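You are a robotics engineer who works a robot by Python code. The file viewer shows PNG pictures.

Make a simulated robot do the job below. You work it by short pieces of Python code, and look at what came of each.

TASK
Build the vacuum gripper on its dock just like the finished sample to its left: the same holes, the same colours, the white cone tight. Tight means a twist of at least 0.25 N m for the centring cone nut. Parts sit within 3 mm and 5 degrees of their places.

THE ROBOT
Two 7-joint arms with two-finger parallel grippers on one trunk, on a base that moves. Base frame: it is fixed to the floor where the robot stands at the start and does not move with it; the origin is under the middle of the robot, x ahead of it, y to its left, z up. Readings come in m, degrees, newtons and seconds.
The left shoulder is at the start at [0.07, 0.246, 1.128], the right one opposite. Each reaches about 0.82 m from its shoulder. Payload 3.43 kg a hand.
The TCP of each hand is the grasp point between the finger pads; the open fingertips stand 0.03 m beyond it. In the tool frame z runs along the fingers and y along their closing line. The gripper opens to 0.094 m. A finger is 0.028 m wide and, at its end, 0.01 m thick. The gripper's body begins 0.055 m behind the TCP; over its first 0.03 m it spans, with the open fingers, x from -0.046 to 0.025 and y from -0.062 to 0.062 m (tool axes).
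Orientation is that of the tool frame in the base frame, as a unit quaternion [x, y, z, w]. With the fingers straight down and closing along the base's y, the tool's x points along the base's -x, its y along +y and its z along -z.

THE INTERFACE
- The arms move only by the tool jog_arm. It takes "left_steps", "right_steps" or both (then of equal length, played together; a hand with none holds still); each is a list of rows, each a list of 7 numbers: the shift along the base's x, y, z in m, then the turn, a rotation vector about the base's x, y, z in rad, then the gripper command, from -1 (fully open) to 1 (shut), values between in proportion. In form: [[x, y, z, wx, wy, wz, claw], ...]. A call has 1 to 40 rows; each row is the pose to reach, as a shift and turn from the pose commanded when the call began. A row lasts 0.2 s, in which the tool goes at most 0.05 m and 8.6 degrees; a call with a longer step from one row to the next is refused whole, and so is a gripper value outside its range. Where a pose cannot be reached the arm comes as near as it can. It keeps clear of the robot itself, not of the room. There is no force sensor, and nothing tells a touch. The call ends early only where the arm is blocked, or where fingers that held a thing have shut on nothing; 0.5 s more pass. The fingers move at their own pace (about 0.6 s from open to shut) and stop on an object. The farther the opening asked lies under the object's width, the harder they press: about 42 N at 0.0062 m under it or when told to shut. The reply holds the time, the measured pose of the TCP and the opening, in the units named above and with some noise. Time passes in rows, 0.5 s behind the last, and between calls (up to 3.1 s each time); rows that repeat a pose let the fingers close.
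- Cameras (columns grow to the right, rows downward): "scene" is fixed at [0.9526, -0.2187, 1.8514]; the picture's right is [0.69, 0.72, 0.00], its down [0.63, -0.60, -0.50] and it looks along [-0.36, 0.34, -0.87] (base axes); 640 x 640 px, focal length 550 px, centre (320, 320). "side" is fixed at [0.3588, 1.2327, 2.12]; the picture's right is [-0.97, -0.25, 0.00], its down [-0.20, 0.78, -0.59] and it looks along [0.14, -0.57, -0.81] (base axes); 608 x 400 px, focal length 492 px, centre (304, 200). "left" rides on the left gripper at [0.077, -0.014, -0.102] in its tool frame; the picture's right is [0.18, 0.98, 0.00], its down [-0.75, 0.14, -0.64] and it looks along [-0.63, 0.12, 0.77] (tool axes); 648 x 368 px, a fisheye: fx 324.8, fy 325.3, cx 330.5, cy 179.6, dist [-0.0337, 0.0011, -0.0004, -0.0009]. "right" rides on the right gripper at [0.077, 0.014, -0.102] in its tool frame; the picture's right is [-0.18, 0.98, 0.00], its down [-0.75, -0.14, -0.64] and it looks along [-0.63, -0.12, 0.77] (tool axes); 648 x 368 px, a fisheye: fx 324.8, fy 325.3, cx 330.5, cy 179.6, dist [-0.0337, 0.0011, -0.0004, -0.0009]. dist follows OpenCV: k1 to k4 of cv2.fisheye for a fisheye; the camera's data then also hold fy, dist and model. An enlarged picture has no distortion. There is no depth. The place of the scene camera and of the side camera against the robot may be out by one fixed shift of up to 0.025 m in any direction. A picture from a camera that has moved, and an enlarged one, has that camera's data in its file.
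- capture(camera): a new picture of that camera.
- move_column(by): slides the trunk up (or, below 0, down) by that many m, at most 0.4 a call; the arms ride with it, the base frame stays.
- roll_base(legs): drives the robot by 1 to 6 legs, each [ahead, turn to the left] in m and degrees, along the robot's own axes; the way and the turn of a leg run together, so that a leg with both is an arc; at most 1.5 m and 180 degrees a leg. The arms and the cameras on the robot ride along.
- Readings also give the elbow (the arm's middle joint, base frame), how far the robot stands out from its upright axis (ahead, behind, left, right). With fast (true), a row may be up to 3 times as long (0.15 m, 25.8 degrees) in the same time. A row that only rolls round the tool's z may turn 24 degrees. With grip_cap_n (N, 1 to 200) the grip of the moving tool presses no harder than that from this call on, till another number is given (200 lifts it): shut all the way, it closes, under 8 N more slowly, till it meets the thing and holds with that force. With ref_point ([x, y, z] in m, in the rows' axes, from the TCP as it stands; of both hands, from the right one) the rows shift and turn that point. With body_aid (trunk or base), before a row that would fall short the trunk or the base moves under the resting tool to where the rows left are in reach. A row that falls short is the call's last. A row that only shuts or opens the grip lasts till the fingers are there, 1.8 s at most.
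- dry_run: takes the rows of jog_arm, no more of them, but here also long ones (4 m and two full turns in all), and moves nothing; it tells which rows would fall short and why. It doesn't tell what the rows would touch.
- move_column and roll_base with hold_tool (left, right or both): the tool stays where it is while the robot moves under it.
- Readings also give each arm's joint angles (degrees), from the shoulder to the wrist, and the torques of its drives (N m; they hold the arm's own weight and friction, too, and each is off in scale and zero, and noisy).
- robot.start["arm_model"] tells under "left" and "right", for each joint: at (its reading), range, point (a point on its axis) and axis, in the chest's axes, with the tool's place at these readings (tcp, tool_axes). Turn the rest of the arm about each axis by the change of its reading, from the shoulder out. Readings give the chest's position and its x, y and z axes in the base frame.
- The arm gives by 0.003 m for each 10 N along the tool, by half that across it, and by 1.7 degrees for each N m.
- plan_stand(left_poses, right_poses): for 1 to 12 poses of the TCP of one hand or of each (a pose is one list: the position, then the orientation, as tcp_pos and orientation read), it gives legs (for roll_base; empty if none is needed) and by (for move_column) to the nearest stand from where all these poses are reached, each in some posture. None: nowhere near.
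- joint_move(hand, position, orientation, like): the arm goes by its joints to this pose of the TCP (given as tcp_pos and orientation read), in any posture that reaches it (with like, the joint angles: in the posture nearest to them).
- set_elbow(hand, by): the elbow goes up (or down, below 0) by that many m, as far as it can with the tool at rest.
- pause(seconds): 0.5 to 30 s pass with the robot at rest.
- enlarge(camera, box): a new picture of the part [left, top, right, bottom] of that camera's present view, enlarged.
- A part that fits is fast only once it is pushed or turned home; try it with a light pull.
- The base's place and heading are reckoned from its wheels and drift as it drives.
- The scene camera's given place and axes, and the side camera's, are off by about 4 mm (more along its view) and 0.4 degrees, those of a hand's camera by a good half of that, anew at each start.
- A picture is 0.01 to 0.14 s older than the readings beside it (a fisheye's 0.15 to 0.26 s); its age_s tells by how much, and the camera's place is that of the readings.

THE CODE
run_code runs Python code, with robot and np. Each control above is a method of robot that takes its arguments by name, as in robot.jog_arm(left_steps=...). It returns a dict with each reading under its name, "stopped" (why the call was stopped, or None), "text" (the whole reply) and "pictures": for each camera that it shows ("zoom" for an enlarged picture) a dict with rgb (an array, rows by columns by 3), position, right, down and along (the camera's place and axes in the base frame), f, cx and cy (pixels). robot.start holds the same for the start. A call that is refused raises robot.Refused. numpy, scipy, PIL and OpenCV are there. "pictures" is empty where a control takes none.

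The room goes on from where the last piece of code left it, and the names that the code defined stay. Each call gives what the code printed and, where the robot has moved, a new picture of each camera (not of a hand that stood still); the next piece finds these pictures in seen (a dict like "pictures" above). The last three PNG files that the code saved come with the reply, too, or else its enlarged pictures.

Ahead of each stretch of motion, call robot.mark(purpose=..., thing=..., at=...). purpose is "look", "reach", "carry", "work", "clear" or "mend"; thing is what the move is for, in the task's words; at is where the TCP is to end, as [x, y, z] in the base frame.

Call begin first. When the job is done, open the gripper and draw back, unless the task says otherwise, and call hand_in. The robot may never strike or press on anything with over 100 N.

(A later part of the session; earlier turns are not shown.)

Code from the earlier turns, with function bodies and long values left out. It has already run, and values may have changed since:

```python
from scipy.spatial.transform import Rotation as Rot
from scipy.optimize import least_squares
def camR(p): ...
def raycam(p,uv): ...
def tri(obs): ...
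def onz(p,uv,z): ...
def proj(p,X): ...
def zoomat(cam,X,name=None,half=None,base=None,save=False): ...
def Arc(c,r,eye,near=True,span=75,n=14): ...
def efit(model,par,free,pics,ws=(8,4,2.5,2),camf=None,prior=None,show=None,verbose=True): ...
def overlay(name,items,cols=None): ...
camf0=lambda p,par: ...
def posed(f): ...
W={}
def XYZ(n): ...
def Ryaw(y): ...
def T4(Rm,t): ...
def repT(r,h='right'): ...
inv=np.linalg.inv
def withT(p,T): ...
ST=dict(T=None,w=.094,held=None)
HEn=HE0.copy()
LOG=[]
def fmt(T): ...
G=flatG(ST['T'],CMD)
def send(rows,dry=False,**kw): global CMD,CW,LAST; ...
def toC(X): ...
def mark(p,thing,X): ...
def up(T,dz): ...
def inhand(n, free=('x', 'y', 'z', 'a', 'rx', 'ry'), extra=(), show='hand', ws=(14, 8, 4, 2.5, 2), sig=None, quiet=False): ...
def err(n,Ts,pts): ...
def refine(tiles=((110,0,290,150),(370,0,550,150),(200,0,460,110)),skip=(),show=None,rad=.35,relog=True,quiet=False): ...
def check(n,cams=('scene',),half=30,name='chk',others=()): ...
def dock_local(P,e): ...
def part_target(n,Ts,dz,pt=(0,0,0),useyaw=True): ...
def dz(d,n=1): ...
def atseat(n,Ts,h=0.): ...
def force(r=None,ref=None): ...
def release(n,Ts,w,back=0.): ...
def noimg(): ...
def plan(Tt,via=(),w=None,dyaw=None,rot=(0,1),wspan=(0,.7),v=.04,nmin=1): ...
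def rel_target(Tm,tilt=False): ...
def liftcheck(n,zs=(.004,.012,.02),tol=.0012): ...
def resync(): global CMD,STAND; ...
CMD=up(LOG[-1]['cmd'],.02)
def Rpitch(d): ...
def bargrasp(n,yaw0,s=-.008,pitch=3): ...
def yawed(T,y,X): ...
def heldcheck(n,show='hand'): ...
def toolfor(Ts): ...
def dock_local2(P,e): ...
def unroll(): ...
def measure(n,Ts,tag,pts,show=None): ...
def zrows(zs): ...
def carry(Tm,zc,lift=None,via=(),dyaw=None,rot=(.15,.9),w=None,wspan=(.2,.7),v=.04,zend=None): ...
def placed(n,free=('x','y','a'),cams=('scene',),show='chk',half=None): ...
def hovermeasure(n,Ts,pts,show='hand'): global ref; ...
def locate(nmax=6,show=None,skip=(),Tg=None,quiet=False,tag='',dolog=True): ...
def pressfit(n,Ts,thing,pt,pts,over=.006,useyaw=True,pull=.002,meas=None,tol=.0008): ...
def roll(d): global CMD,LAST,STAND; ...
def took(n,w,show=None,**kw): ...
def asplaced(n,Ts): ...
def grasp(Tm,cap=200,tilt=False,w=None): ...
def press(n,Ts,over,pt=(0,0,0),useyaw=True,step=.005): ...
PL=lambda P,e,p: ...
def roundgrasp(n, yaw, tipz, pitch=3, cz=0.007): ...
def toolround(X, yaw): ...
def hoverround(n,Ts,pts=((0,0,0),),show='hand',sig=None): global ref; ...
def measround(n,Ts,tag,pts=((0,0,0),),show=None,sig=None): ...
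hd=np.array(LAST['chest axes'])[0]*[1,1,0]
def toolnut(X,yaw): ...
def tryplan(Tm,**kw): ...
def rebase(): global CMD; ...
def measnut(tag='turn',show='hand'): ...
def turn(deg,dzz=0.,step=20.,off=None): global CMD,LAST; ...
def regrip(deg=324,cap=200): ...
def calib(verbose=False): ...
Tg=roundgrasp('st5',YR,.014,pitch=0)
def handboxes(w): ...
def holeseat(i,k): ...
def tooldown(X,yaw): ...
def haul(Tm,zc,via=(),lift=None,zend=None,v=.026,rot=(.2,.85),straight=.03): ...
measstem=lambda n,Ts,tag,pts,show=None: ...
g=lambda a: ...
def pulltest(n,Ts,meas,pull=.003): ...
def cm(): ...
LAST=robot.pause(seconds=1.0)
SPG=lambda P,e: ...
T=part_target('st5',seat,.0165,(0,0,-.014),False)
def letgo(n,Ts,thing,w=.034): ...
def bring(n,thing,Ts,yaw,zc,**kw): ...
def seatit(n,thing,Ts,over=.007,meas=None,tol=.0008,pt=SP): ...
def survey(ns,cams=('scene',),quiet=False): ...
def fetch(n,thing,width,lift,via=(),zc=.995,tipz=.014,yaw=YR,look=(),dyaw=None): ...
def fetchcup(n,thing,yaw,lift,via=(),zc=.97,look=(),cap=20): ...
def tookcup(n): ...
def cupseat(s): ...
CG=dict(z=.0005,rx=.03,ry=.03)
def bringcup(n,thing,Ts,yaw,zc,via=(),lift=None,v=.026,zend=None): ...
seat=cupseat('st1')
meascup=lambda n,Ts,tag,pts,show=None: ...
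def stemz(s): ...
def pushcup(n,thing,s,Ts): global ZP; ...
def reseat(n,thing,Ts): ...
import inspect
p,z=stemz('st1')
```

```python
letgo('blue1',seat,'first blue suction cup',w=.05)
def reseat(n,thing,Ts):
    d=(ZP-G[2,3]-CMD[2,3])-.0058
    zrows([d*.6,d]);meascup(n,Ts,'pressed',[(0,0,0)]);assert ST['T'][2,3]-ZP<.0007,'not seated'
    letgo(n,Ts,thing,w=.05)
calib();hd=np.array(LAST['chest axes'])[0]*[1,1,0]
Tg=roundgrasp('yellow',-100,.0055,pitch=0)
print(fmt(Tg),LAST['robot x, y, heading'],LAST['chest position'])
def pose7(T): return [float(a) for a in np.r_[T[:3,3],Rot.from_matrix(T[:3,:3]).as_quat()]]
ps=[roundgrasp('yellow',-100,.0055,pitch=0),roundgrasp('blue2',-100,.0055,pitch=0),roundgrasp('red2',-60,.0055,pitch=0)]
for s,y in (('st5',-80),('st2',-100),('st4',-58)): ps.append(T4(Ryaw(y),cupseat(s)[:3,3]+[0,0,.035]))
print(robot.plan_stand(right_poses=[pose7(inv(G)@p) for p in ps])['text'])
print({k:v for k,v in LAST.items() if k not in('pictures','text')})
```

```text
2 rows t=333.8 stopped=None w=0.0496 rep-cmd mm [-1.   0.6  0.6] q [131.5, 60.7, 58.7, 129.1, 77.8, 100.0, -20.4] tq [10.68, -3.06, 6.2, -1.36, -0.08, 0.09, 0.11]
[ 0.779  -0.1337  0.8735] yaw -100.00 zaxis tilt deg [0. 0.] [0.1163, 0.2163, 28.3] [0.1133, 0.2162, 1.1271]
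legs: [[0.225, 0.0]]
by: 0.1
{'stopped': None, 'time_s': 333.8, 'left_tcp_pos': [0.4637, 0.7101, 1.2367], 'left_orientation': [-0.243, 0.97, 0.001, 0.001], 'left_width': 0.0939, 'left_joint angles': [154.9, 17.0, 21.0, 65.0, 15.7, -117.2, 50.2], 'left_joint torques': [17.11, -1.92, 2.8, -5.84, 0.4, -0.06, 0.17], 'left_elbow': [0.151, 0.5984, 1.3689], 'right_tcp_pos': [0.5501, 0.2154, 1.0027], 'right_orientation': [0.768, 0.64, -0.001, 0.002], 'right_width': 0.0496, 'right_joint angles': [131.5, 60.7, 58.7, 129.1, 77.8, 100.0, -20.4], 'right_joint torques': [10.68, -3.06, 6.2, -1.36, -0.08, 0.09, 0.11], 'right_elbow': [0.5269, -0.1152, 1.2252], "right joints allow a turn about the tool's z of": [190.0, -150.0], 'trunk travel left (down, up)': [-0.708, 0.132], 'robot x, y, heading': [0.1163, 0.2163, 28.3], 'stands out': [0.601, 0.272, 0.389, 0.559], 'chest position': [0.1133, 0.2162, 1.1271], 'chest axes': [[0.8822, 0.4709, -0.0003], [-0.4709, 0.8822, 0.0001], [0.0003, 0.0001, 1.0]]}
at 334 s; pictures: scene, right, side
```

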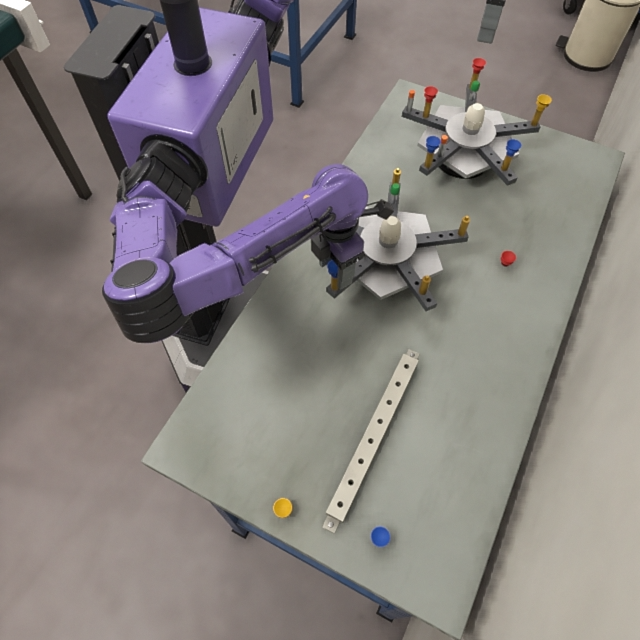

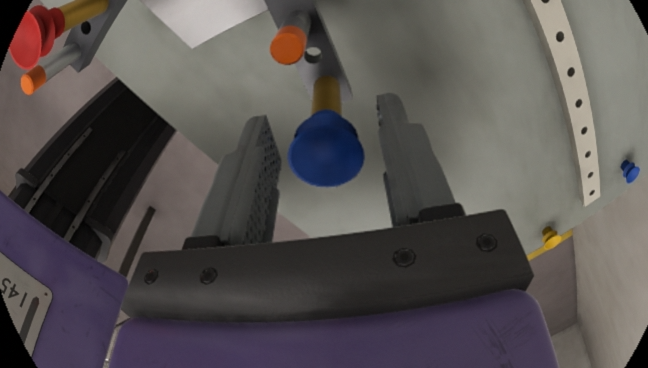

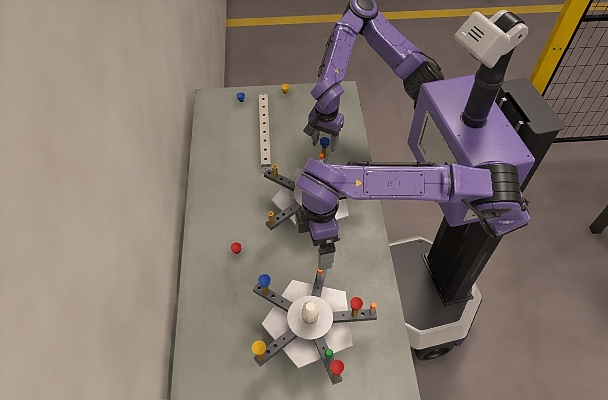

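```python
sc=seen['scene'];sd=seen['side']
def ray(p,u,v):
    d=np.array(p['along'])+np.array(p['right'])*(u-p['cx'])/p['f']+np.array(p['down'])*(v-p['cy'])/p['f'];return np.array(p['position']),d
def onz_(p,u,v,z):
    o,d=ray(p,u,v);return o+d*(z-o[2])/d[2]
b=np.array(LAST['chest position'])*[1,1,0];lf=np.array(LAST['chest axes'])[1]
for uv in [(143,462),(400,80)]:
    X=onz_(sc,*uv,.838);print('table edge',X,(X-b)@hd,(X-b)@lf)
for n in ['or2','red1','st4','sr2']:
    X=XYZ(n);print(n,(X-b)@hd,(X-b)@lf)
print(sorted(set((l['stand']) for l in LOG)))
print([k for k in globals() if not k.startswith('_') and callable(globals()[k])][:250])
```

```text
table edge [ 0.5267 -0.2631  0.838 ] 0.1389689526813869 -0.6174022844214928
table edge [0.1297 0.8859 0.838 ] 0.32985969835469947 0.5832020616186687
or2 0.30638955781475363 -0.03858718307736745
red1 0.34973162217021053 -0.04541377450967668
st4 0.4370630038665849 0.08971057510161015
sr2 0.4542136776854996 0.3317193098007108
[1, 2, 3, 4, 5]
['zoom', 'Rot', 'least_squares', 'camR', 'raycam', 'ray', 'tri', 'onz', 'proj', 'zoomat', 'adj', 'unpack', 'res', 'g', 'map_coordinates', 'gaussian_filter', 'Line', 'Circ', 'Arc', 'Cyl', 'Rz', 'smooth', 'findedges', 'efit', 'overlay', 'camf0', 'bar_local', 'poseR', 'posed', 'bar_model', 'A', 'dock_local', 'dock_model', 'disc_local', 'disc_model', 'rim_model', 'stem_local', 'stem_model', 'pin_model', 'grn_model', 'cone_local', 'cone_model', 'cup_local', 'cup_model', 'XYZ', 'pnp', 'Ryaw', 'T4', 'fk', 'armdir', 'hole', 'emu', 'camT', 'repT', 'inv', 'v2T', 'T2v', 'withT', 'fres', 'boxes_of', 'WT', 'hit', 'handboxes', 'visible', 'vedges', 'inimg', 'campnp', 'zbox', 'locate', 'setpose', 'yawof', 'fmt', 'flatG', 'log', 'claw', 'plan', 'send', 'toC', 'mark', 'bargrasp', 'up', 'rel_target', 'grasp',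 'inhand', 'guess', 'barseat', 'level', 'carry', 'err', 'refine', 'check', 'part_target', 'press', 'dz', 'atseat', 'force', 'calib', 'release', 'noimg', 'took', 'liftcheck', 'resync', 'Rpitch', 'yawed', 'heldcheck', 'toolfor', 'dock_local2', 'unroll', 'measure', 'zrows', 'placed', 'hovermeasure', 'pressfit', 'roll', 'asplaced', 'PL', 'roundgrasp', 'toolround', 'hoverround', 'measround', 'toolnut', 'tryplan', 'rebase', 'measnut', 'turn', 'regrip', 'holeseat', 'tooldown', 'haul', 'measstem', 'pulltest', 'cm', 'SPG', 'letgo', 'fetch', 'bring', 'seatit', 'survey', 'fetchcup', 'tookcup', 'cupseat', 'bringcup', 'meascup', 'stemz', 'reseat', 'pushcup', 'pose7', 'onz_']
at 334 s; pictures: none, as the robot has not moved
```

```python
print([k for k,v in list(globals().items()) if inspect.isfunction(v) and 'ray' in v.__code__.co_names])
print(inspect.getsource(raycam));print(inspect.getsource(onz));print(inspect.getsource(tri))
UV=np.array([(212,132),(267,18),(270,118),(219,224)],float)
def f_(x):
    a,w,zt,zb=x;P=np.array([b+hd*a+lf*s*w+[0,0,z] for s,z in((-1,zt),(1,zt),(1,zb),(-1,zb))]);return (proj(sc,P)-UV).ravel()
r=least_squares(f_,[.1,.14,1.2,.9]);print(r.x,r.fun.round(1))
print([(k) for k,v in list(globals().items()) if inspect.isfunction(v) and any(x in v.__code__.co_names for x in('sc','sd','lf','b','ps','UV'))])
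```

```text
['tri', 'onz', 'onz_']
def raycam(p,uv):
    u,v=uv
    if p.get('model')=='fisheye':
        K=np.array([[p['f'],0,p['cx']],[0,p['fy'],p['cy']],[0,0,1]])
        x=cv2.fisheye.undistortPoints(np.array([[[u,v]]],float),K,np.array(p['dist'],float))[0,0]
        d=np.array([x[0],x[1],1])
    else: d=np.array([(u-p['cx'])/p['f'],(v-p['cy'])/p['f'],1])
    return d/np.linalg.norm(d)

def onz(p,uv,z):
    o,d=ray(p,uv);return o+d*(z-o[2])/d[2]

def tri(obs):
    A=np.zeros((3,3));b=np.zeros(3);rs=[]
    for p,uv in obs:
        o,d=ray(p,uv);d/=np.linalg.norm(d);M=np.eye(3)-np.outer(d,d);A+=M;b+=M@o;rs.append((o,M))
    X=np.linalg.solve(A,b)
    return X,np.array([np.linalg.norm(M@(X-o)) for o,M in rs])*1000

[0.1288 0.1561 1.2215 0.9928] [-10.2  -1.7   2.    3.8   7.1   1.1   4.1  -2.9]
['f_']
at 334 s; pictures: none, as the robot has not moved
```

```python
def ray(p,uv): return np.array(p['position'],float),camR(p)@raycam(p,uv)
print(onz(sc,(143,462),.838))
Tg=roundgrasp('yellow',-100,.0055,pitch=0);mark('reach','yellow suction cup',toC(Tg[:3,3]))
T=inv(G)@up(Tg,.07);T[:3,3]-=hd*.11
send(plan(T,via=[CMD[:3,3]+[0,0,.075],toC((.64,.06,1.04))],rot=(.2,1)),dry=True)
roll(.11);locate(Tg=G@repT(LAST),tag='start',show='loc');rebase()
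print(fmt(Tg))
```

```text
[ 0.5267 -0.2631  0.838 ]
16 rows t=337.4 stopped=None w=0.0496 rep-cmd mm [-0.1  0.8  0.5] q [133.6, 116.8, 64.0, 100.4, 22.9, 135.9, -116.9] tq [3.29, -9.63, 7.29, 2.4, -0.15, 0.02, 0.04]
None [ 0.1163  0.2163 28.3   ] [0.2091, 0.2672, 28.3] [0.2113, 0.2667, 1.1285] [0.7754, -0.1397, 0.9438]
[ 0.7732 -0.1397  0.943 ] yaw -100.33 zaxis tilt deg [0. 0.]
loc 0.92 yellow 0.25(68/68)
 tcp [ 0.7769 -0.1354  0.9437] yaw -99.95 zaxis tilt deg [-0.15 -0.54] vs guess mm [-0.23 -1.   -0.57]
[ 0.779  -0.1337  0.8735] yaw -100.00 zaxis tilt deg [0. 0.]
at 339 s; pictures: scene, right, left, side, loc.png
```

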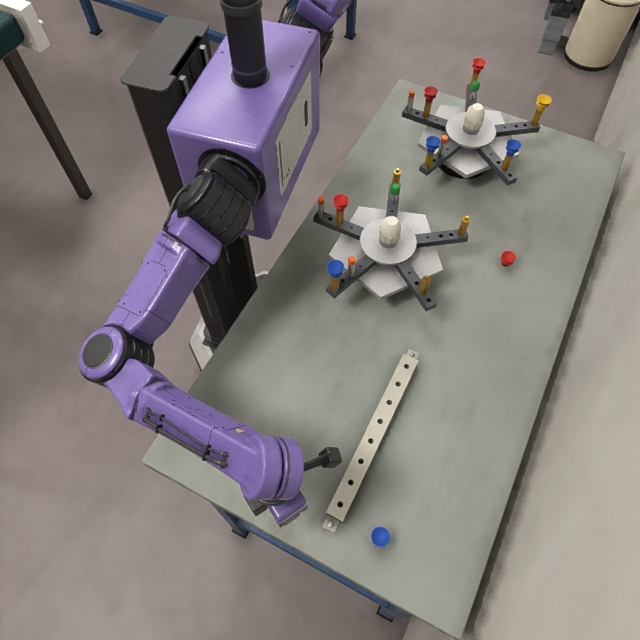

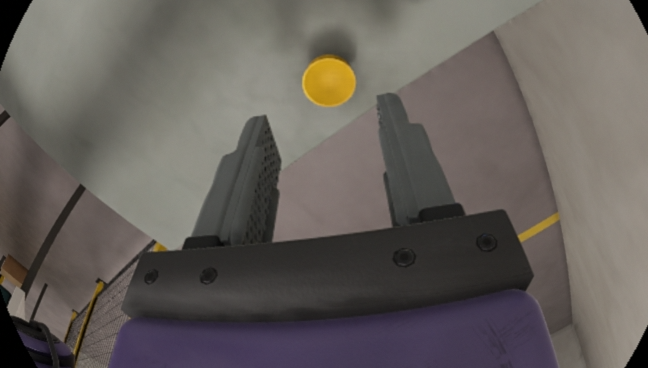

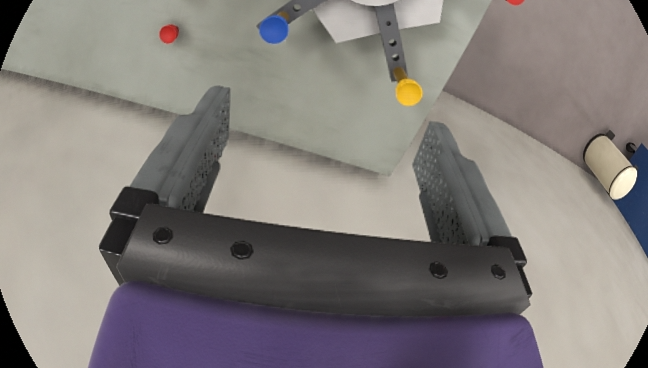

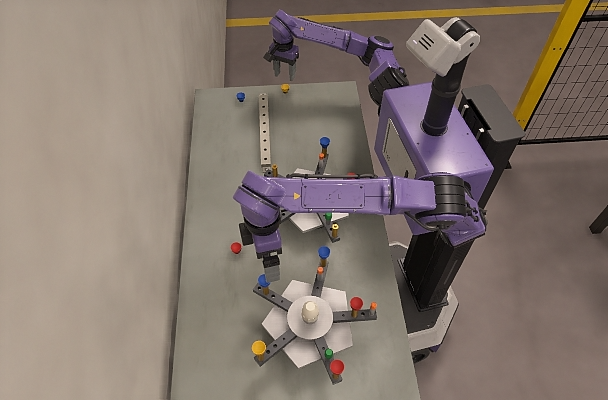

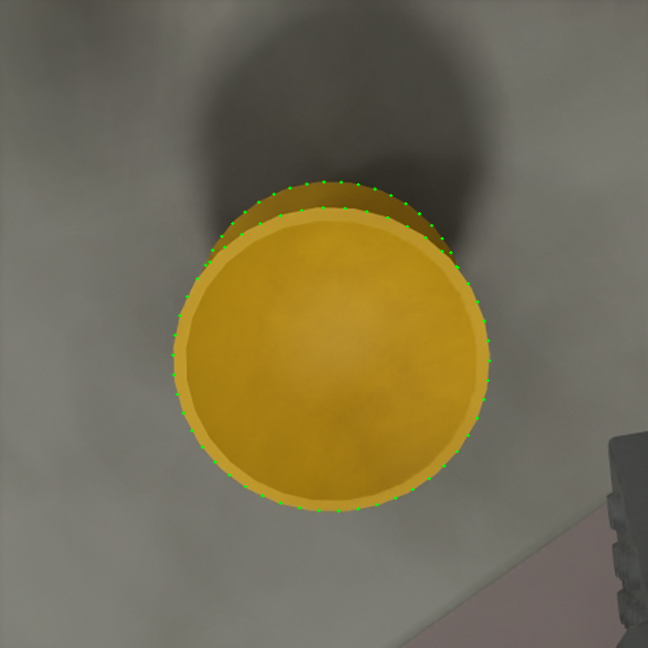

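```python
print(fmt(G@repT(LAST)),fmt(G@ST['Crep']@inv(HEn)));print(G)
survey(['st5','st2','st4','blue1'],('scene','side'));grasp(Tg,cap=20);tookcup('yellow')
```

```text
[ 0.7763 -0.135   0.9443] yaw -99.92 zaxis tilt deg [-0.1  -0.24] [ 0.7774 -0.1358  0.9444] yaw -99.97 zaxis tilt deg [ 0.02 -0.31]
[[ 1.     -0.0066  0.      0.    ]
 [ 0.0066  1.      0.     -0.0004]
 [ 0.      0.      1.      0.0005]
 [ 0.      0.      0.      1.    ]]
  st5 1 shift [-0.04, 0.05, 0.46, 0.32] med 0.11
  st2 2 shift [0.01, 0.0, -0.06, 0.04] med 0.23
  st4 2 shift [-0.03, 0.07, 0.08, -0.33] med 0.20
  blue1 2 shift [-0.26, -0.49] med 0.10
6 rows t=342.2 stopped=None w=0.0304 rep-cmd mm [ 0.  -0.9  1.6] q [139.1, 120.9, 52.3, 98.6, 24.7, 124.0, -110.9] tq [4.02, -11.04, 6.59, 2.81, -0.07, 0.04, 0.04]
 in hand mm [ 0.15  1.92 35.62] axis deg [ 0.64 -4.66] yaw 100.88
at 342 s; pictures: scene, right, side, hand.png
```

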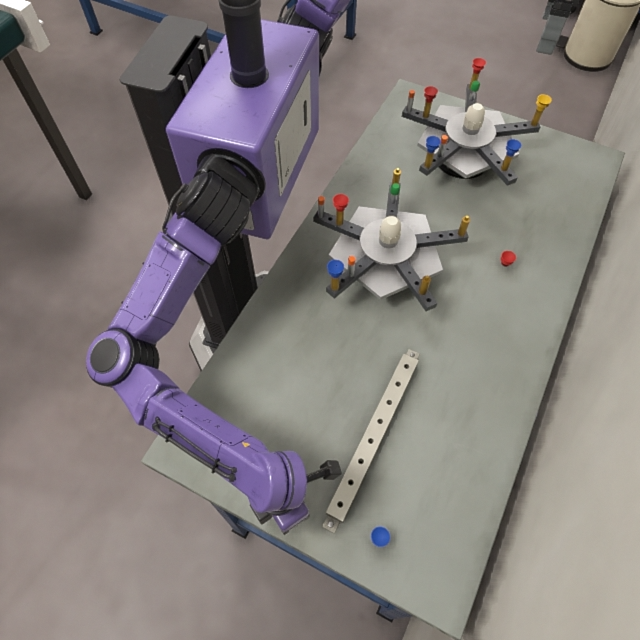

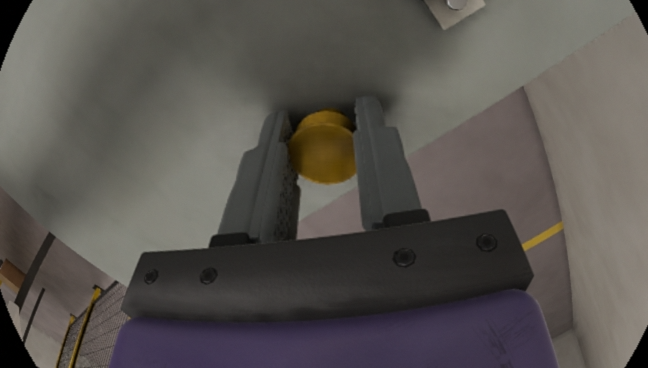

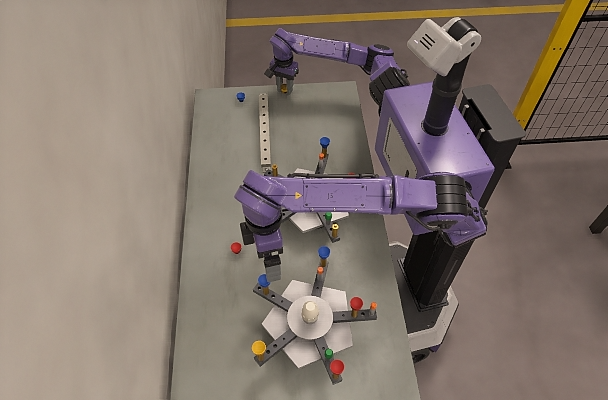

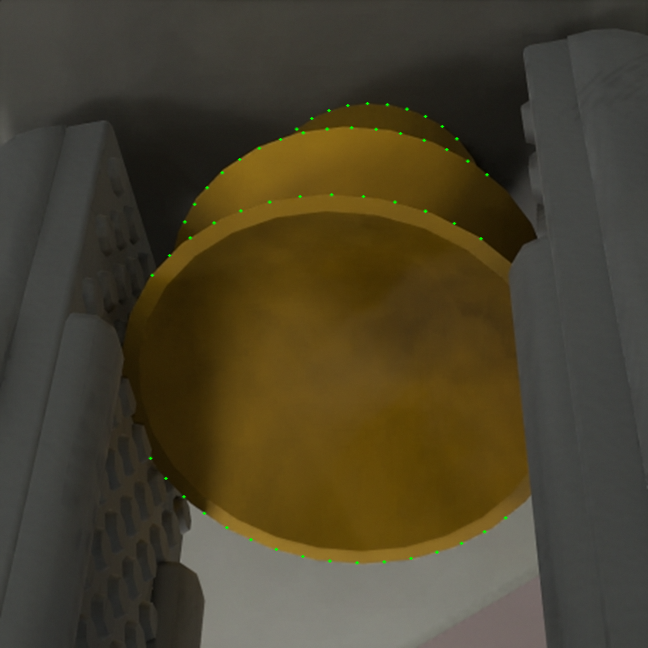

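```python
def toolup(X,yaw):
    Rm=Ryaw(yaw);z=Rm@ST['rel'][:3,2];c=np.cross(z,[0,0,1.]);Rm=Rot.from_rotvec(c/np.linalg.norm(c)*np.arcsin(np.linalg.norm(c))).as_matrix()@Rm
    return T4(Rm,X-Rm@ST['rel'][:3,3])
def bringcup(n,thing,Ts,yaw,zc,via=(),lift=None,v=.026,zend=None):
    calib();f=toolup if np.hypot(*ST['rel'][:2,2])>.02 else tooldown
    mark('carry',thing,toC(f(Ts[:3,3],yaw)[:3,3]))
    carry(f(Ts[:3,3]+[0,0,.012],yaw),zc,lift=lift,via=via,v=v,zend=zend,rot=(.15,.85))
    hoverround(n,Ts,sig=CG)
seat=cupseat('st5')
bringcup('yellow','yellow suction cup',seat,-100,1.05,lift=.95,via=[(.71,.18,1.05)])
```

```text
32 rows t=349.0 stopped=None w=0.0304 rep-cmd mm [-0.3  0.3  1.4] q [117.3, 15.1, 68.9, 85.2, 94.1, 94.2, -17.7] tq [16.18, 2.12, 6.37, -2.54, -0.04, -0.01, 0.09]
loc 0.82 B4+st5 0.33(66/70) B3+green+st4 0.26(182/197) B3+green 0.10(56/67) sb1 0.18(77/78) disc 0.22(25/28)
 tcp [0.6446 0.5031 1.0168] yaw -100.24 zaxis tilt deg [-4.68  1.42] vs guess mm [2.37 0.39 0.43]
 in hand mm [ 0.12  1.94 35.59] axis deg [ 0.65 -4.71] yaw 100.88
 part minus seat mm [[2.25, 0.33, 12.69]] tilt deg [0.16 0.05]
at 349 s; pictures: scene, right, side, hand.png
```

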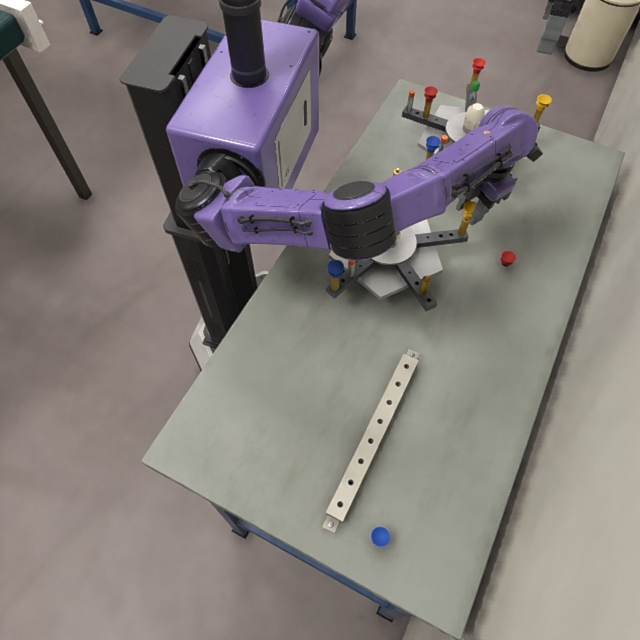

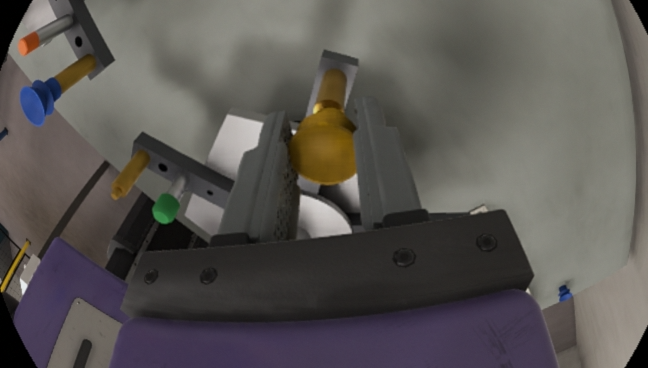

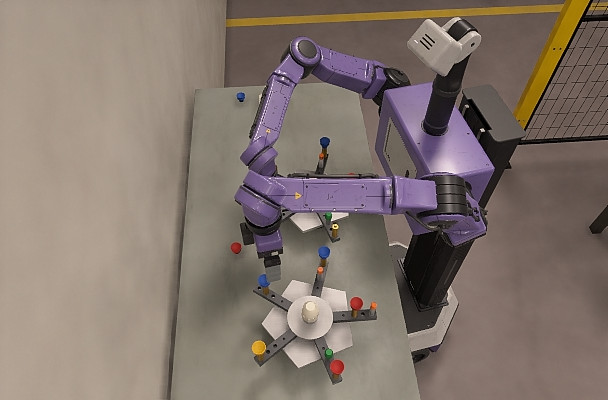

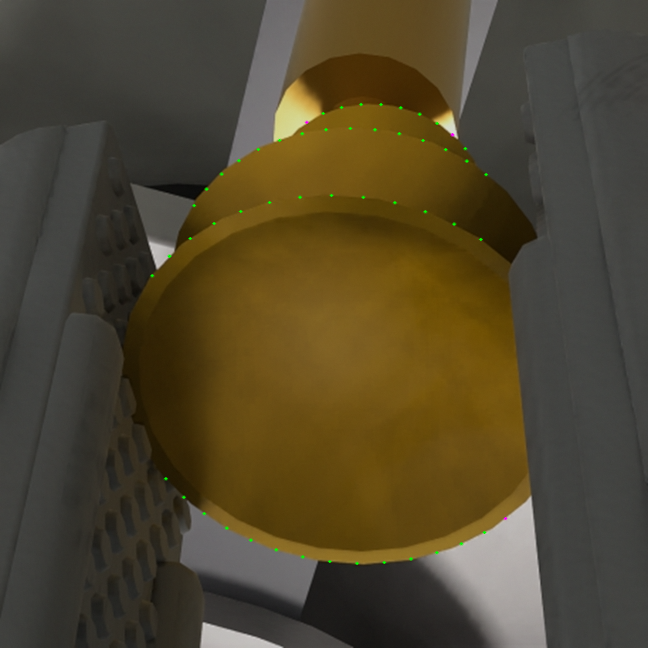

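```python
pushcup('yellow','yellow suction cup','st5',seat)
```

```text
6 rows t=350.6 stopped=None w=0.0304 rep-cmd mm [-0.2 -0.7  8. ] q [116.1, 15.5, 68.6, 86.6, 93.3, 92.1, -15.8] tq [9.35, 0.09, 2.23, 0.34, 0.15, 0.25, 0.13]
loc 0.83 B3+green+st4 0.23(175/193) B3+green 0.34(61/71) B4+st5 0.28(46/51) sb1 0.14(77/78) B4+disc 0.17(19/20)
 tcp [0.642  0.5026 1.0038] yaw -100.34 zaxis tilt deg [-4.54  1.64] vs guess mm [-0.36 -0.24 -0.57]
 in hand mm [ 0.3   1.92 35.46] axis deg [ 0.45 -4.66] yaw 100.88
 part minus seat mm [[-0.25, 0.07, -0.14]] tilt deg [ 0.05 -0.36]
 force [ -2.   -0.1 -14.8]
 stem foot dz mm 0.04 0.22
3 rows t=351.5 stopped=None w=0.0304 rep-cmd mm [-0.7 -0.9  0.3] q [116.5, 15.4, 68.8, 86.6, 93.5, 92.8, -16.1] tq [17.31, 2.04, 7.08, -2.15, 0.36, 0.36, 0.03]
loc 0.84 B3+green+st4 0.24(179/196) B3+green 0.29(58/67) B4+st5 0.50(22/52) sb1 0.17(77/78) B4+disc 0.22(20/21)
 tcp [0.6414 0.5032 1.0054] yaw -100.26 zaxis tilt deg [-4.51  1.39] vs guess mm [-0.81  0.74 -1.97]
 in hand mm [ 0.08  2.04 35.58] axis deg [ 0.69 -4.93] yaw 100.89
 part minus seat mm [[-0.72, 0.36, 1.32]] tilt deg [-0.22  0.16]
 force [-1.7 -1.8  3. ]
 rose mm 1.6
 stem foot dz mm 1.15 1.44
cup rose 1.599009810648866 stem rose 1.1162929187846782
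at 352 s; pictures: scene, right, side, hand.png, m1.png
```

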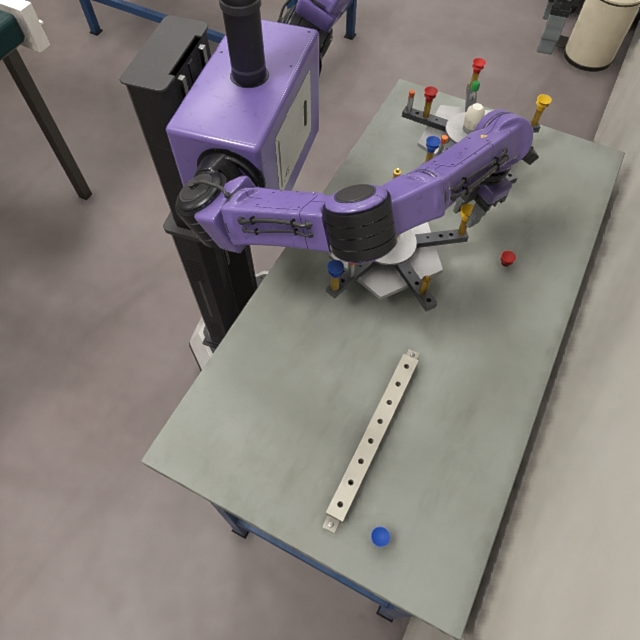

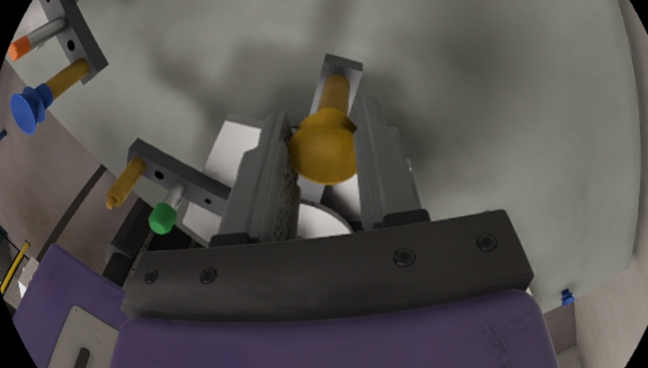

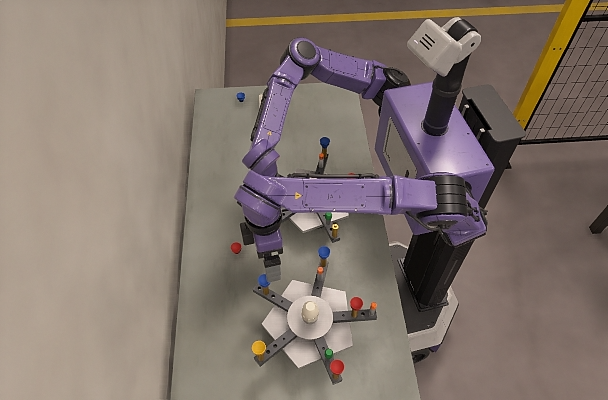

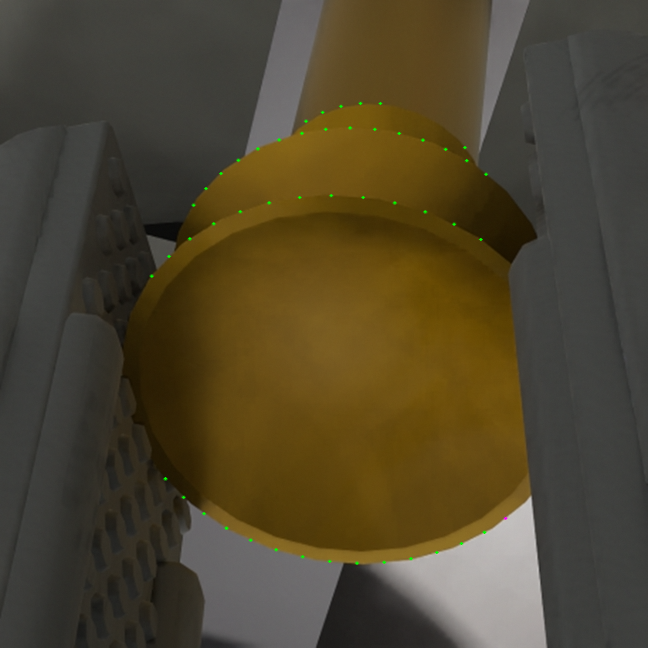

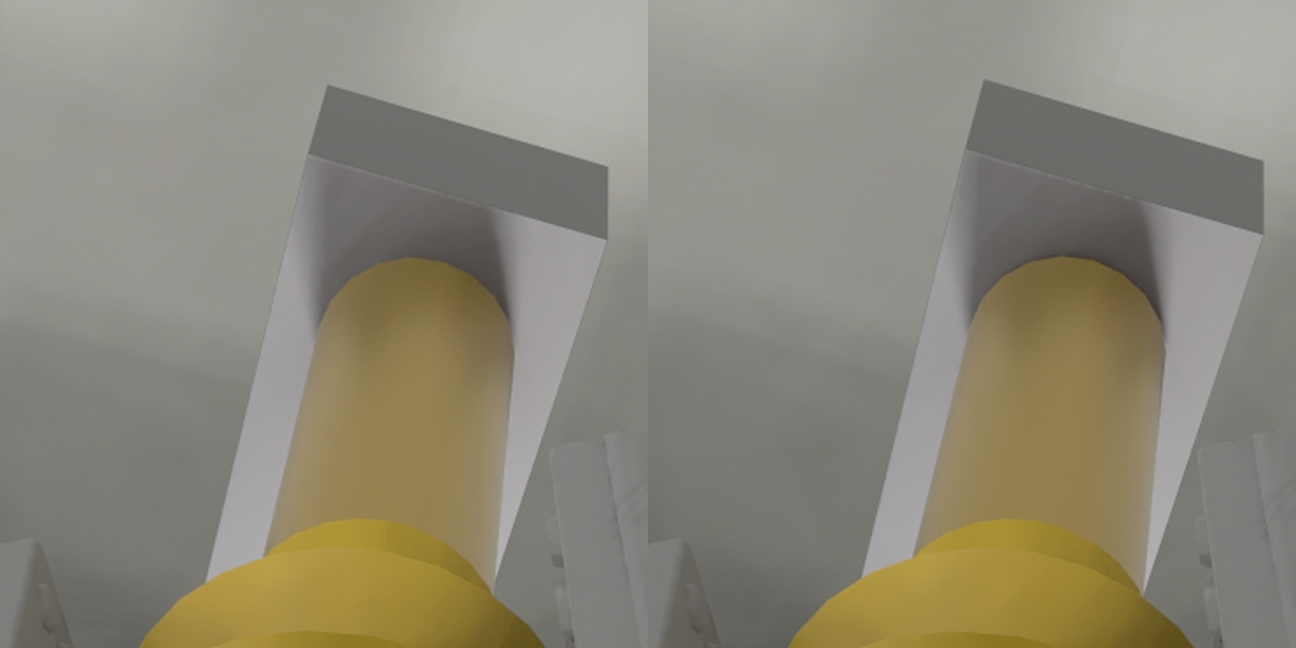

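```python
reseat('yellow','yellow suction cup',seat)
calib();print(G)
for yaw in(-135,):
    Tg=roundgrasp('red2',yaw,.0055,pitch=0);T=inv(G)@up(Tg,.034)
    for zc in(1.06,1.03,1.0):
        rows=plan(T,via=[np.r_[CMD[:2,3],1.085],np.r_[T[:2,3],zc]],rot=(.15,.6))
        print(zc,len(rows),robot.dry_run(right_steps=[[float(a) for a in r] for r in rows])['text'])
noimg()
```

```text
2 rows t=352.3 stopped=None w=0.0304 rep-cmd mm [-1.4 -1.   6.5] q [116.1, 15.3, 68.7, 86.5, 93.3, 92.4, -15.9] tq [10.85, -0.31, 3.39, -0.68, 0.29, 0.25, 0.04]
loc 0.83 B3+green+st4 0.29(178/196) B3+green 0.13(58/66) B4+st5 0.50(35/51) sb1 0.31(69/78) B4+disc 0.19(19/21)
 tcp [0.6416 0.5023 1.0041] yaw -100.45 zaxis tilt deg [-4.49  1.66] vs guess mm [-0.52 -0.6  -0.24]
 in hand mm [ 0.18  2.05 35.58] axis deg [ 0.47 -4.96] yaw 100.89
 part minus seat mm [[-0.48, -0.34, -0.05]] tilt deg [-0.31 -0.29]
 force [ -2.    1.9 -12. ]
2 rows t=353.1 stopped=None w=0.0501 rep-cmd mm [-3.1 -1.5  1.2] q [116.1, 15.5, 68.7, 86.8, 93.3, 92.3, -15.7] tq [17.05, 1.44, 6.68, -2.97, 0.0, 0.12, 0.05]
[[ 1.     -0.0034  0.      0.0006]
 [ 0.0034  1.      0.      0.0021]
 [ 0.      0.      1.      0.0005]
 [ 0.      0.      0.      1.    ]]
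1.06 12 every row is in reach
1.03 11 every row is in reach
1.0 11 every row is in reach
at 353 s; pictures: scene, right, side, none.png
```

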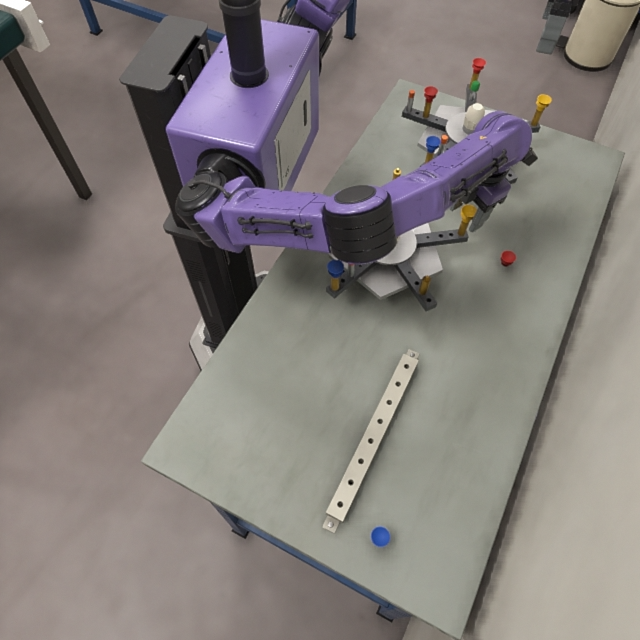

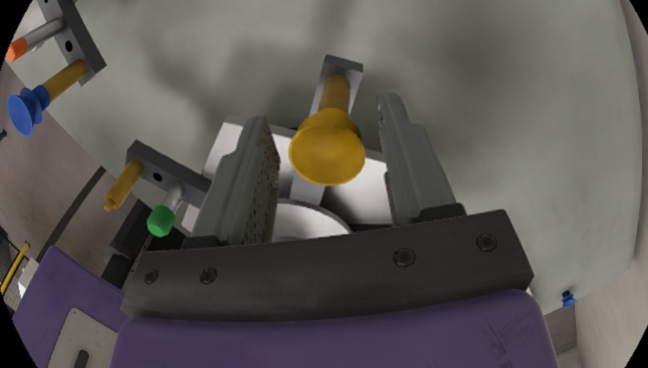

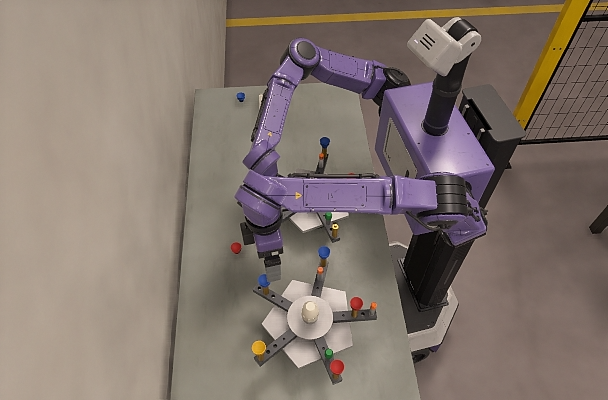

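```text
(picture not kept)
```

```python
locate(tag='x',dolog=False)
Th=ST['T'];p=camf0(zoomat('scene',(Th@[0,0,-.1,1])[:3],half=80),0)
P=[]
for z in(-.055,-.085,-.12,-.16):
    for t in np.linspace(0,1,12):
        P+=[(-.046,-.062+.124*t,z),(-.046+.071*t,.062,z)]
P=np.array(P)@Th[:3,:3].T+Th[:3,3]
overlay('m1',[(p,proj(p,P))])
Tg=roundgrasp('red2',-135,.0055,pitch=0);T=inv(G)@up(Tg,.034)
rows=plan(T,via=[np.r_[CMD[:2,3],1.085],np.r_[T[:2,3],1.05]],rot=(.15,.7))
for r in rows: print((G@np.r_[CMD[:3,3]+r[:3],1])[:3].round(3),np.degrees(r[3:6]).round(1))
```

```text
loc 0.85 B4+st5+yellow 0.53(54/85) B3+green+st4 0.20(181/194) B3+green 0.46(24/36) B4+st5 1.66(12/46) disc 0.24(26/28)
 tcp [0.641  0.5022 1.0027] yaw -100.35 zaxis tilt deg [-4.44  1.73] vs guess mm [-0.58 -0.03 -6.59]
[0.642 0.503 1.018] [0. 0. 0.]
[0.643 0.503 1.046] [0. 0. 0.]
[0.658 0.515 1.072] [-0.7 -0.6 -6.8]
[0.685 0.536 1.069] [ -1.4  -1.3 -14.1]
[0.71  0.556 1.054] [ -2.   -2.2 -21.5]
[0.726 0.569 1.026] [ -2.5  -3.1 -28.8]
[0.732 0.573 0.992] [ -2.8  -3.9 -34.8]
[0.733 0.574 0.955] [ -2.8  -3.9 -34.8]
[0.733 0.574 0.927] [ -2.8  -3.9 -34.8]
[0.733 0.574 0.912] [ -2.8  -3.9 -34.8]
[0.733 0.574 0.908] [ -2.8  -3.9 -34.8]
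at 353 s; pictures: m1.png
```

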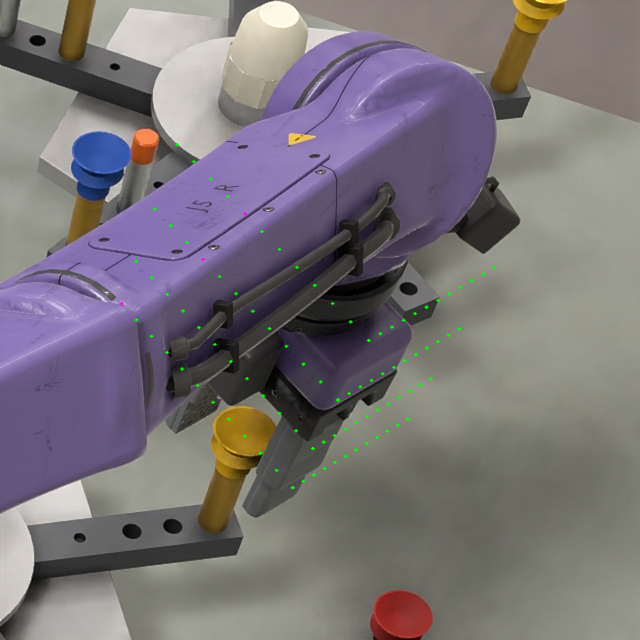

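```python
mark('reach','second red suction cup',toC(Tg[:3,3]))
send(rows,dry=True)
locate(tag='pre',Tg=G@CMD,show='loc');print(fmt(Tg))
# position of the loose cup as the hand camera sees it
w0=dict(W['red2']);inhand('red2',free=('x','y'),show='hand',quiet=True);print((XYZ('red2')-[w0['x'],w0['y'],w0['z']])*1000)
```

```text
11 rows t=355.7 stopped=None w=0.0501 rep-cmd mm [-0.3 -0.9  0.2] q [99.2, -4.9, 62.1, 45.8, 90.0, 91.7, 1.1] tq [19.29, 1.6, 4.55, -2.47, -0.15, 0.0, 0.11]
loc 0.97 red2 0.37(62/68)
 tcp [0.7328 0.5742 0.9081] yaw -135.00 zaxis tilt deg [-0.47 -0.29] vs guess mm [-0.3 -0.   0.6]
[0.7331 0.5742 0.8735] yaw -135.00 zaxis tilt deg [0. 0.]
 in hand mm [ 0.85  0.39 70.09] axis deg [-0.54 -0.12] yaw 130.81
[-0.0052 -0.0359  0.    ]
at 356 s; pictures: scene, right, side, loc.png, hand.png
```

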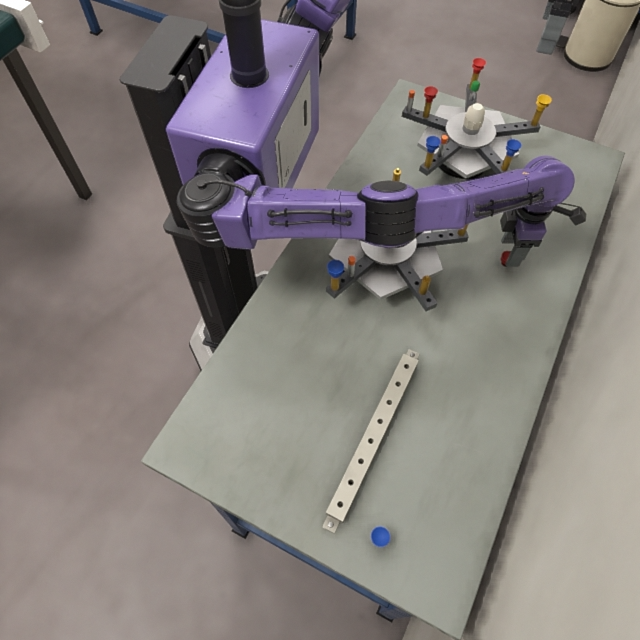

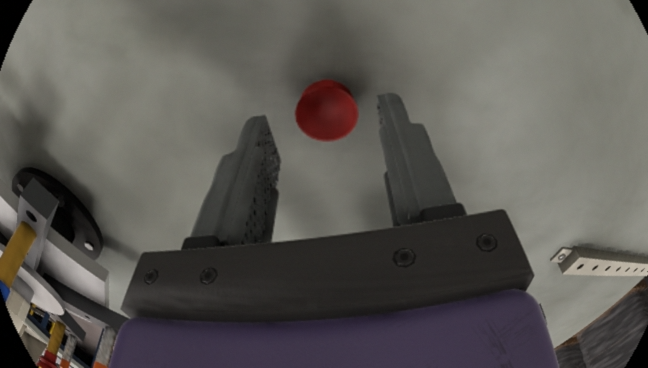

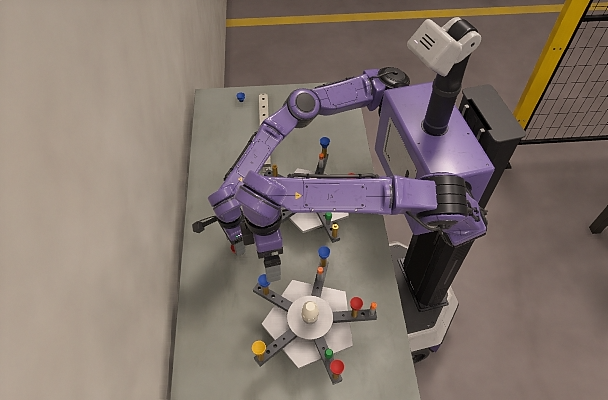

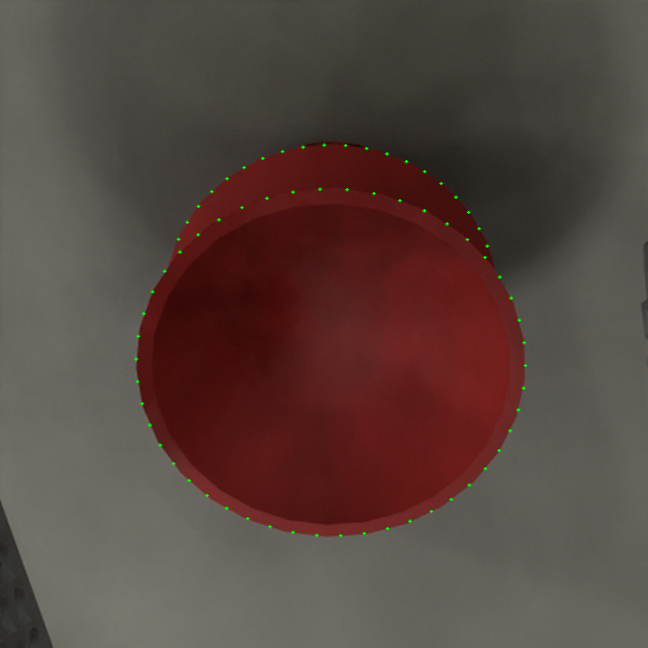

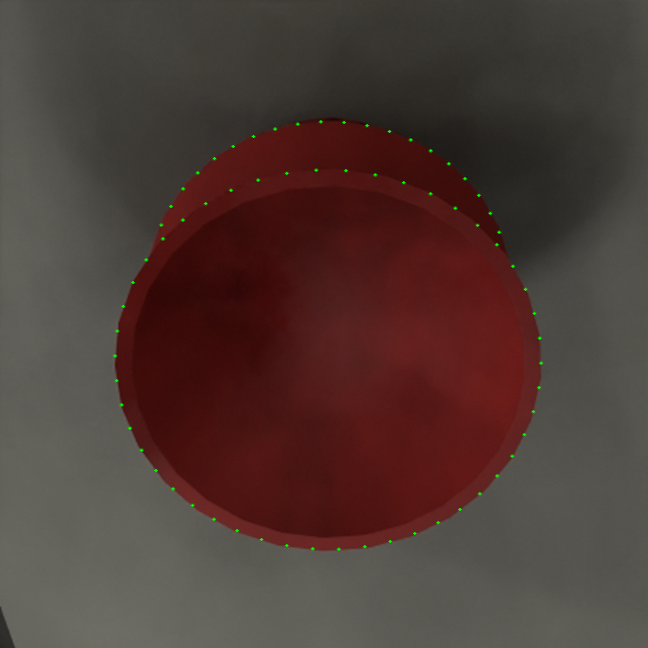

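```python
print(LAST['right_elbow']);assert LAST['right_elbow'][2]>1.12
grasp(Tg,cap=20);tookcup('red2')
seat=cupseat('st4');T=inv(G)@toolup(seat[:3,3]+[0,0,.012],-60)
rows=plan(T,via=[np.r_[CMD[:2,3],1.09],np.r_[T[:2,3],1.07]],rot=(.3,.88),v=.026)
for r in rows: print((G@np.r_[CMD[:3,3]+r[:3],1])[:3].round(3),np.degrees(r[3:6]).round(1))
print(robot.dry_run(right_steps=[[float(a) for a in r] for r in rows])['text'])
```

```text
[0.6151, 0.2579, 1.1605]
5 rows t=358.4 stopped=None w=0.0296 rep-cmd mm [-1.4 -1.9  1.9] q [95.5, -5.7, 61.6, 44.1, 89.3, 88.9, 2.1] tq [19.24, 0.33, 4.01, -2.6, -0.07, 0.13, 0.05]
 in hand mm [ 1.02 -0.05 35.97] axis deg [-0.71 -0.29] yaw 130.8
[0.733 0.574 0.884] [0. 0. 0.]
[0.733 0.574 0.902] [0. 0. 0.]
[0.733 0.574 0.927] [0. 0. 0.]
[0.733 0.574 0.952] [0. 0. 0.]
[0.732 0.574 0.978] [0. 0. 0.]
[0.729 0.573 1.002] [0. 0. 0.]
[0.723 0.572 1.027] [-0.  -0.   2.2]
[0.712 0.568 1.049] [-0.1 -0.   8.8]
[0.693 0.564 1.065] [-0.2 -0.  15.5]
[0.671 0.558 1.074] [-0.2  0.  22.1]
[0.647 0.551 1.08 ] [-0.3  0.  28.8]
[0.623 0.545 1.081] [-0.4  0.1 35.4]
[0.599 0.539 1.081] [-0.4  0.1 42.1]
[0.575 0.532 1.079] [-0.5  0.1 48.8]
[0.551 0.526 1.076] [-0.6  0.2 55.4]
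[0.527 0.519 1.073] [-0.6  0.3 62.1]
[0.503 0.513 1.069] [-0.7  0.3 68.7]
[0.479 0.507 1.062] [-0.7  0.4 75. ]
[0.46  0.502 1.048] [-0.7  0.4 75. ]
[0.457 0.501 1.029] [-0.7  0.4 75. ]
[0.457 0.501 1.019] [-0.7  0.4 75. ]
[0.457 0.501 1.016] [-0.7  0.4 75. ]
every row is in reach
at 358 s; pictures: scene, right, side, hand.png
```

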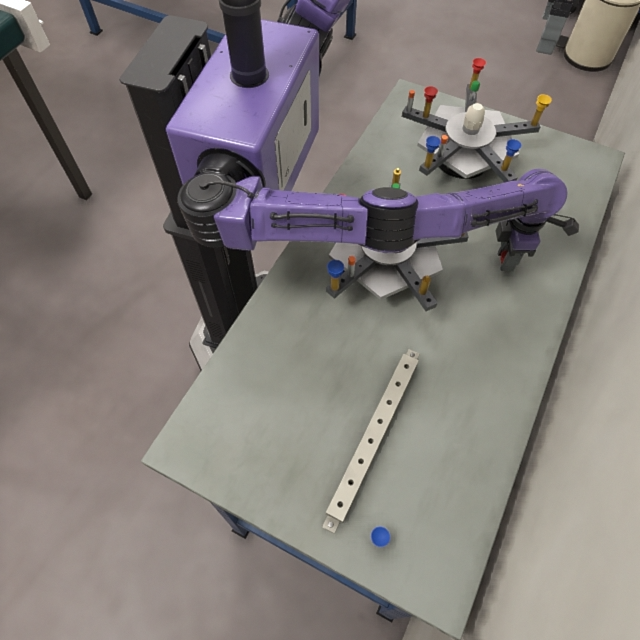

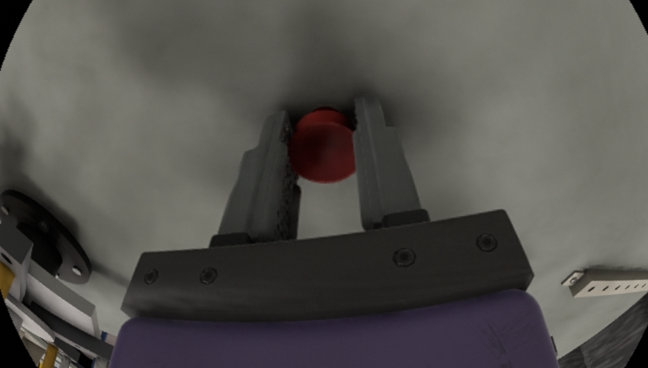

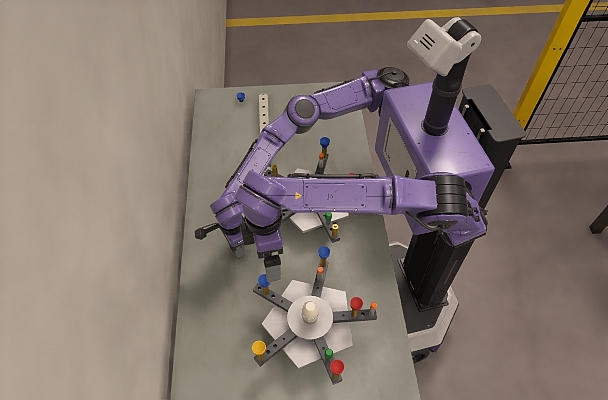

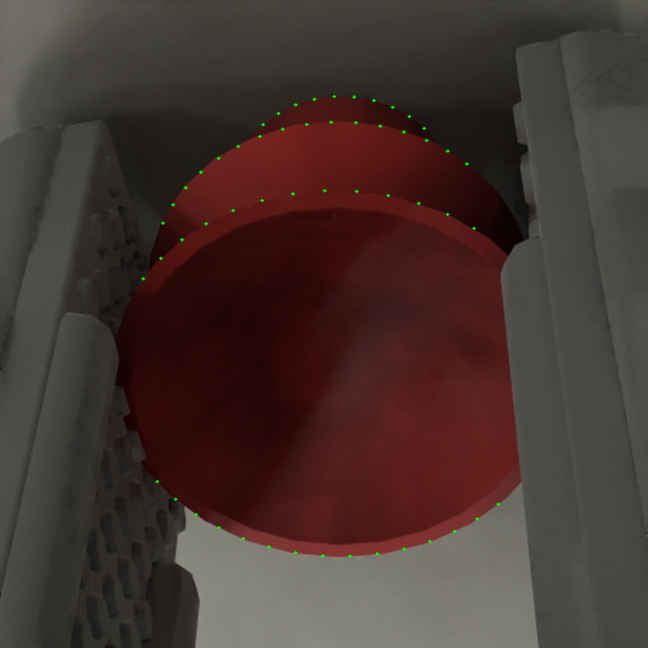

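```python
mark('carry','second red suction cup',T[:3,3]-[0,0,.012])
send(rows,dry=True);hoverround('red2',seat,sig=CG)
```

```text
22 rows t=363.3 stopped=None w=0.0296 rep-cmd mm [-1.6  0.4  0.7] q [121.6, 4.1, 79.2, 104.2, 92.5, 91.6, -25.6] tq [11.93, 3.53, 6.16, -2.77, -0.15, -0.01, 0.11]
loc 0.86 B3+st4 0.24(56/67) B4+disc+st5+yellow 0.27(171/175) st5+yellow 0.51(42/52) disc 0.24(19/19)
 tcp [0.4555 0.5016 1.0169] yaw -59.83 zaxis tilt deg [ 0.35 -0.8 ] vs guess mm [-1.16  0.7  -0.14]
 in hand mm [ 1.03 -0.06 35.95] axis deg [-0.72 -0.28] yaw 130.8
 part minus seat mm [[-1.33, 0.67, 12.48]] tilt deg [-0.23  0.04]
at 363 s; pictures: scene, right, side, hand.png
```

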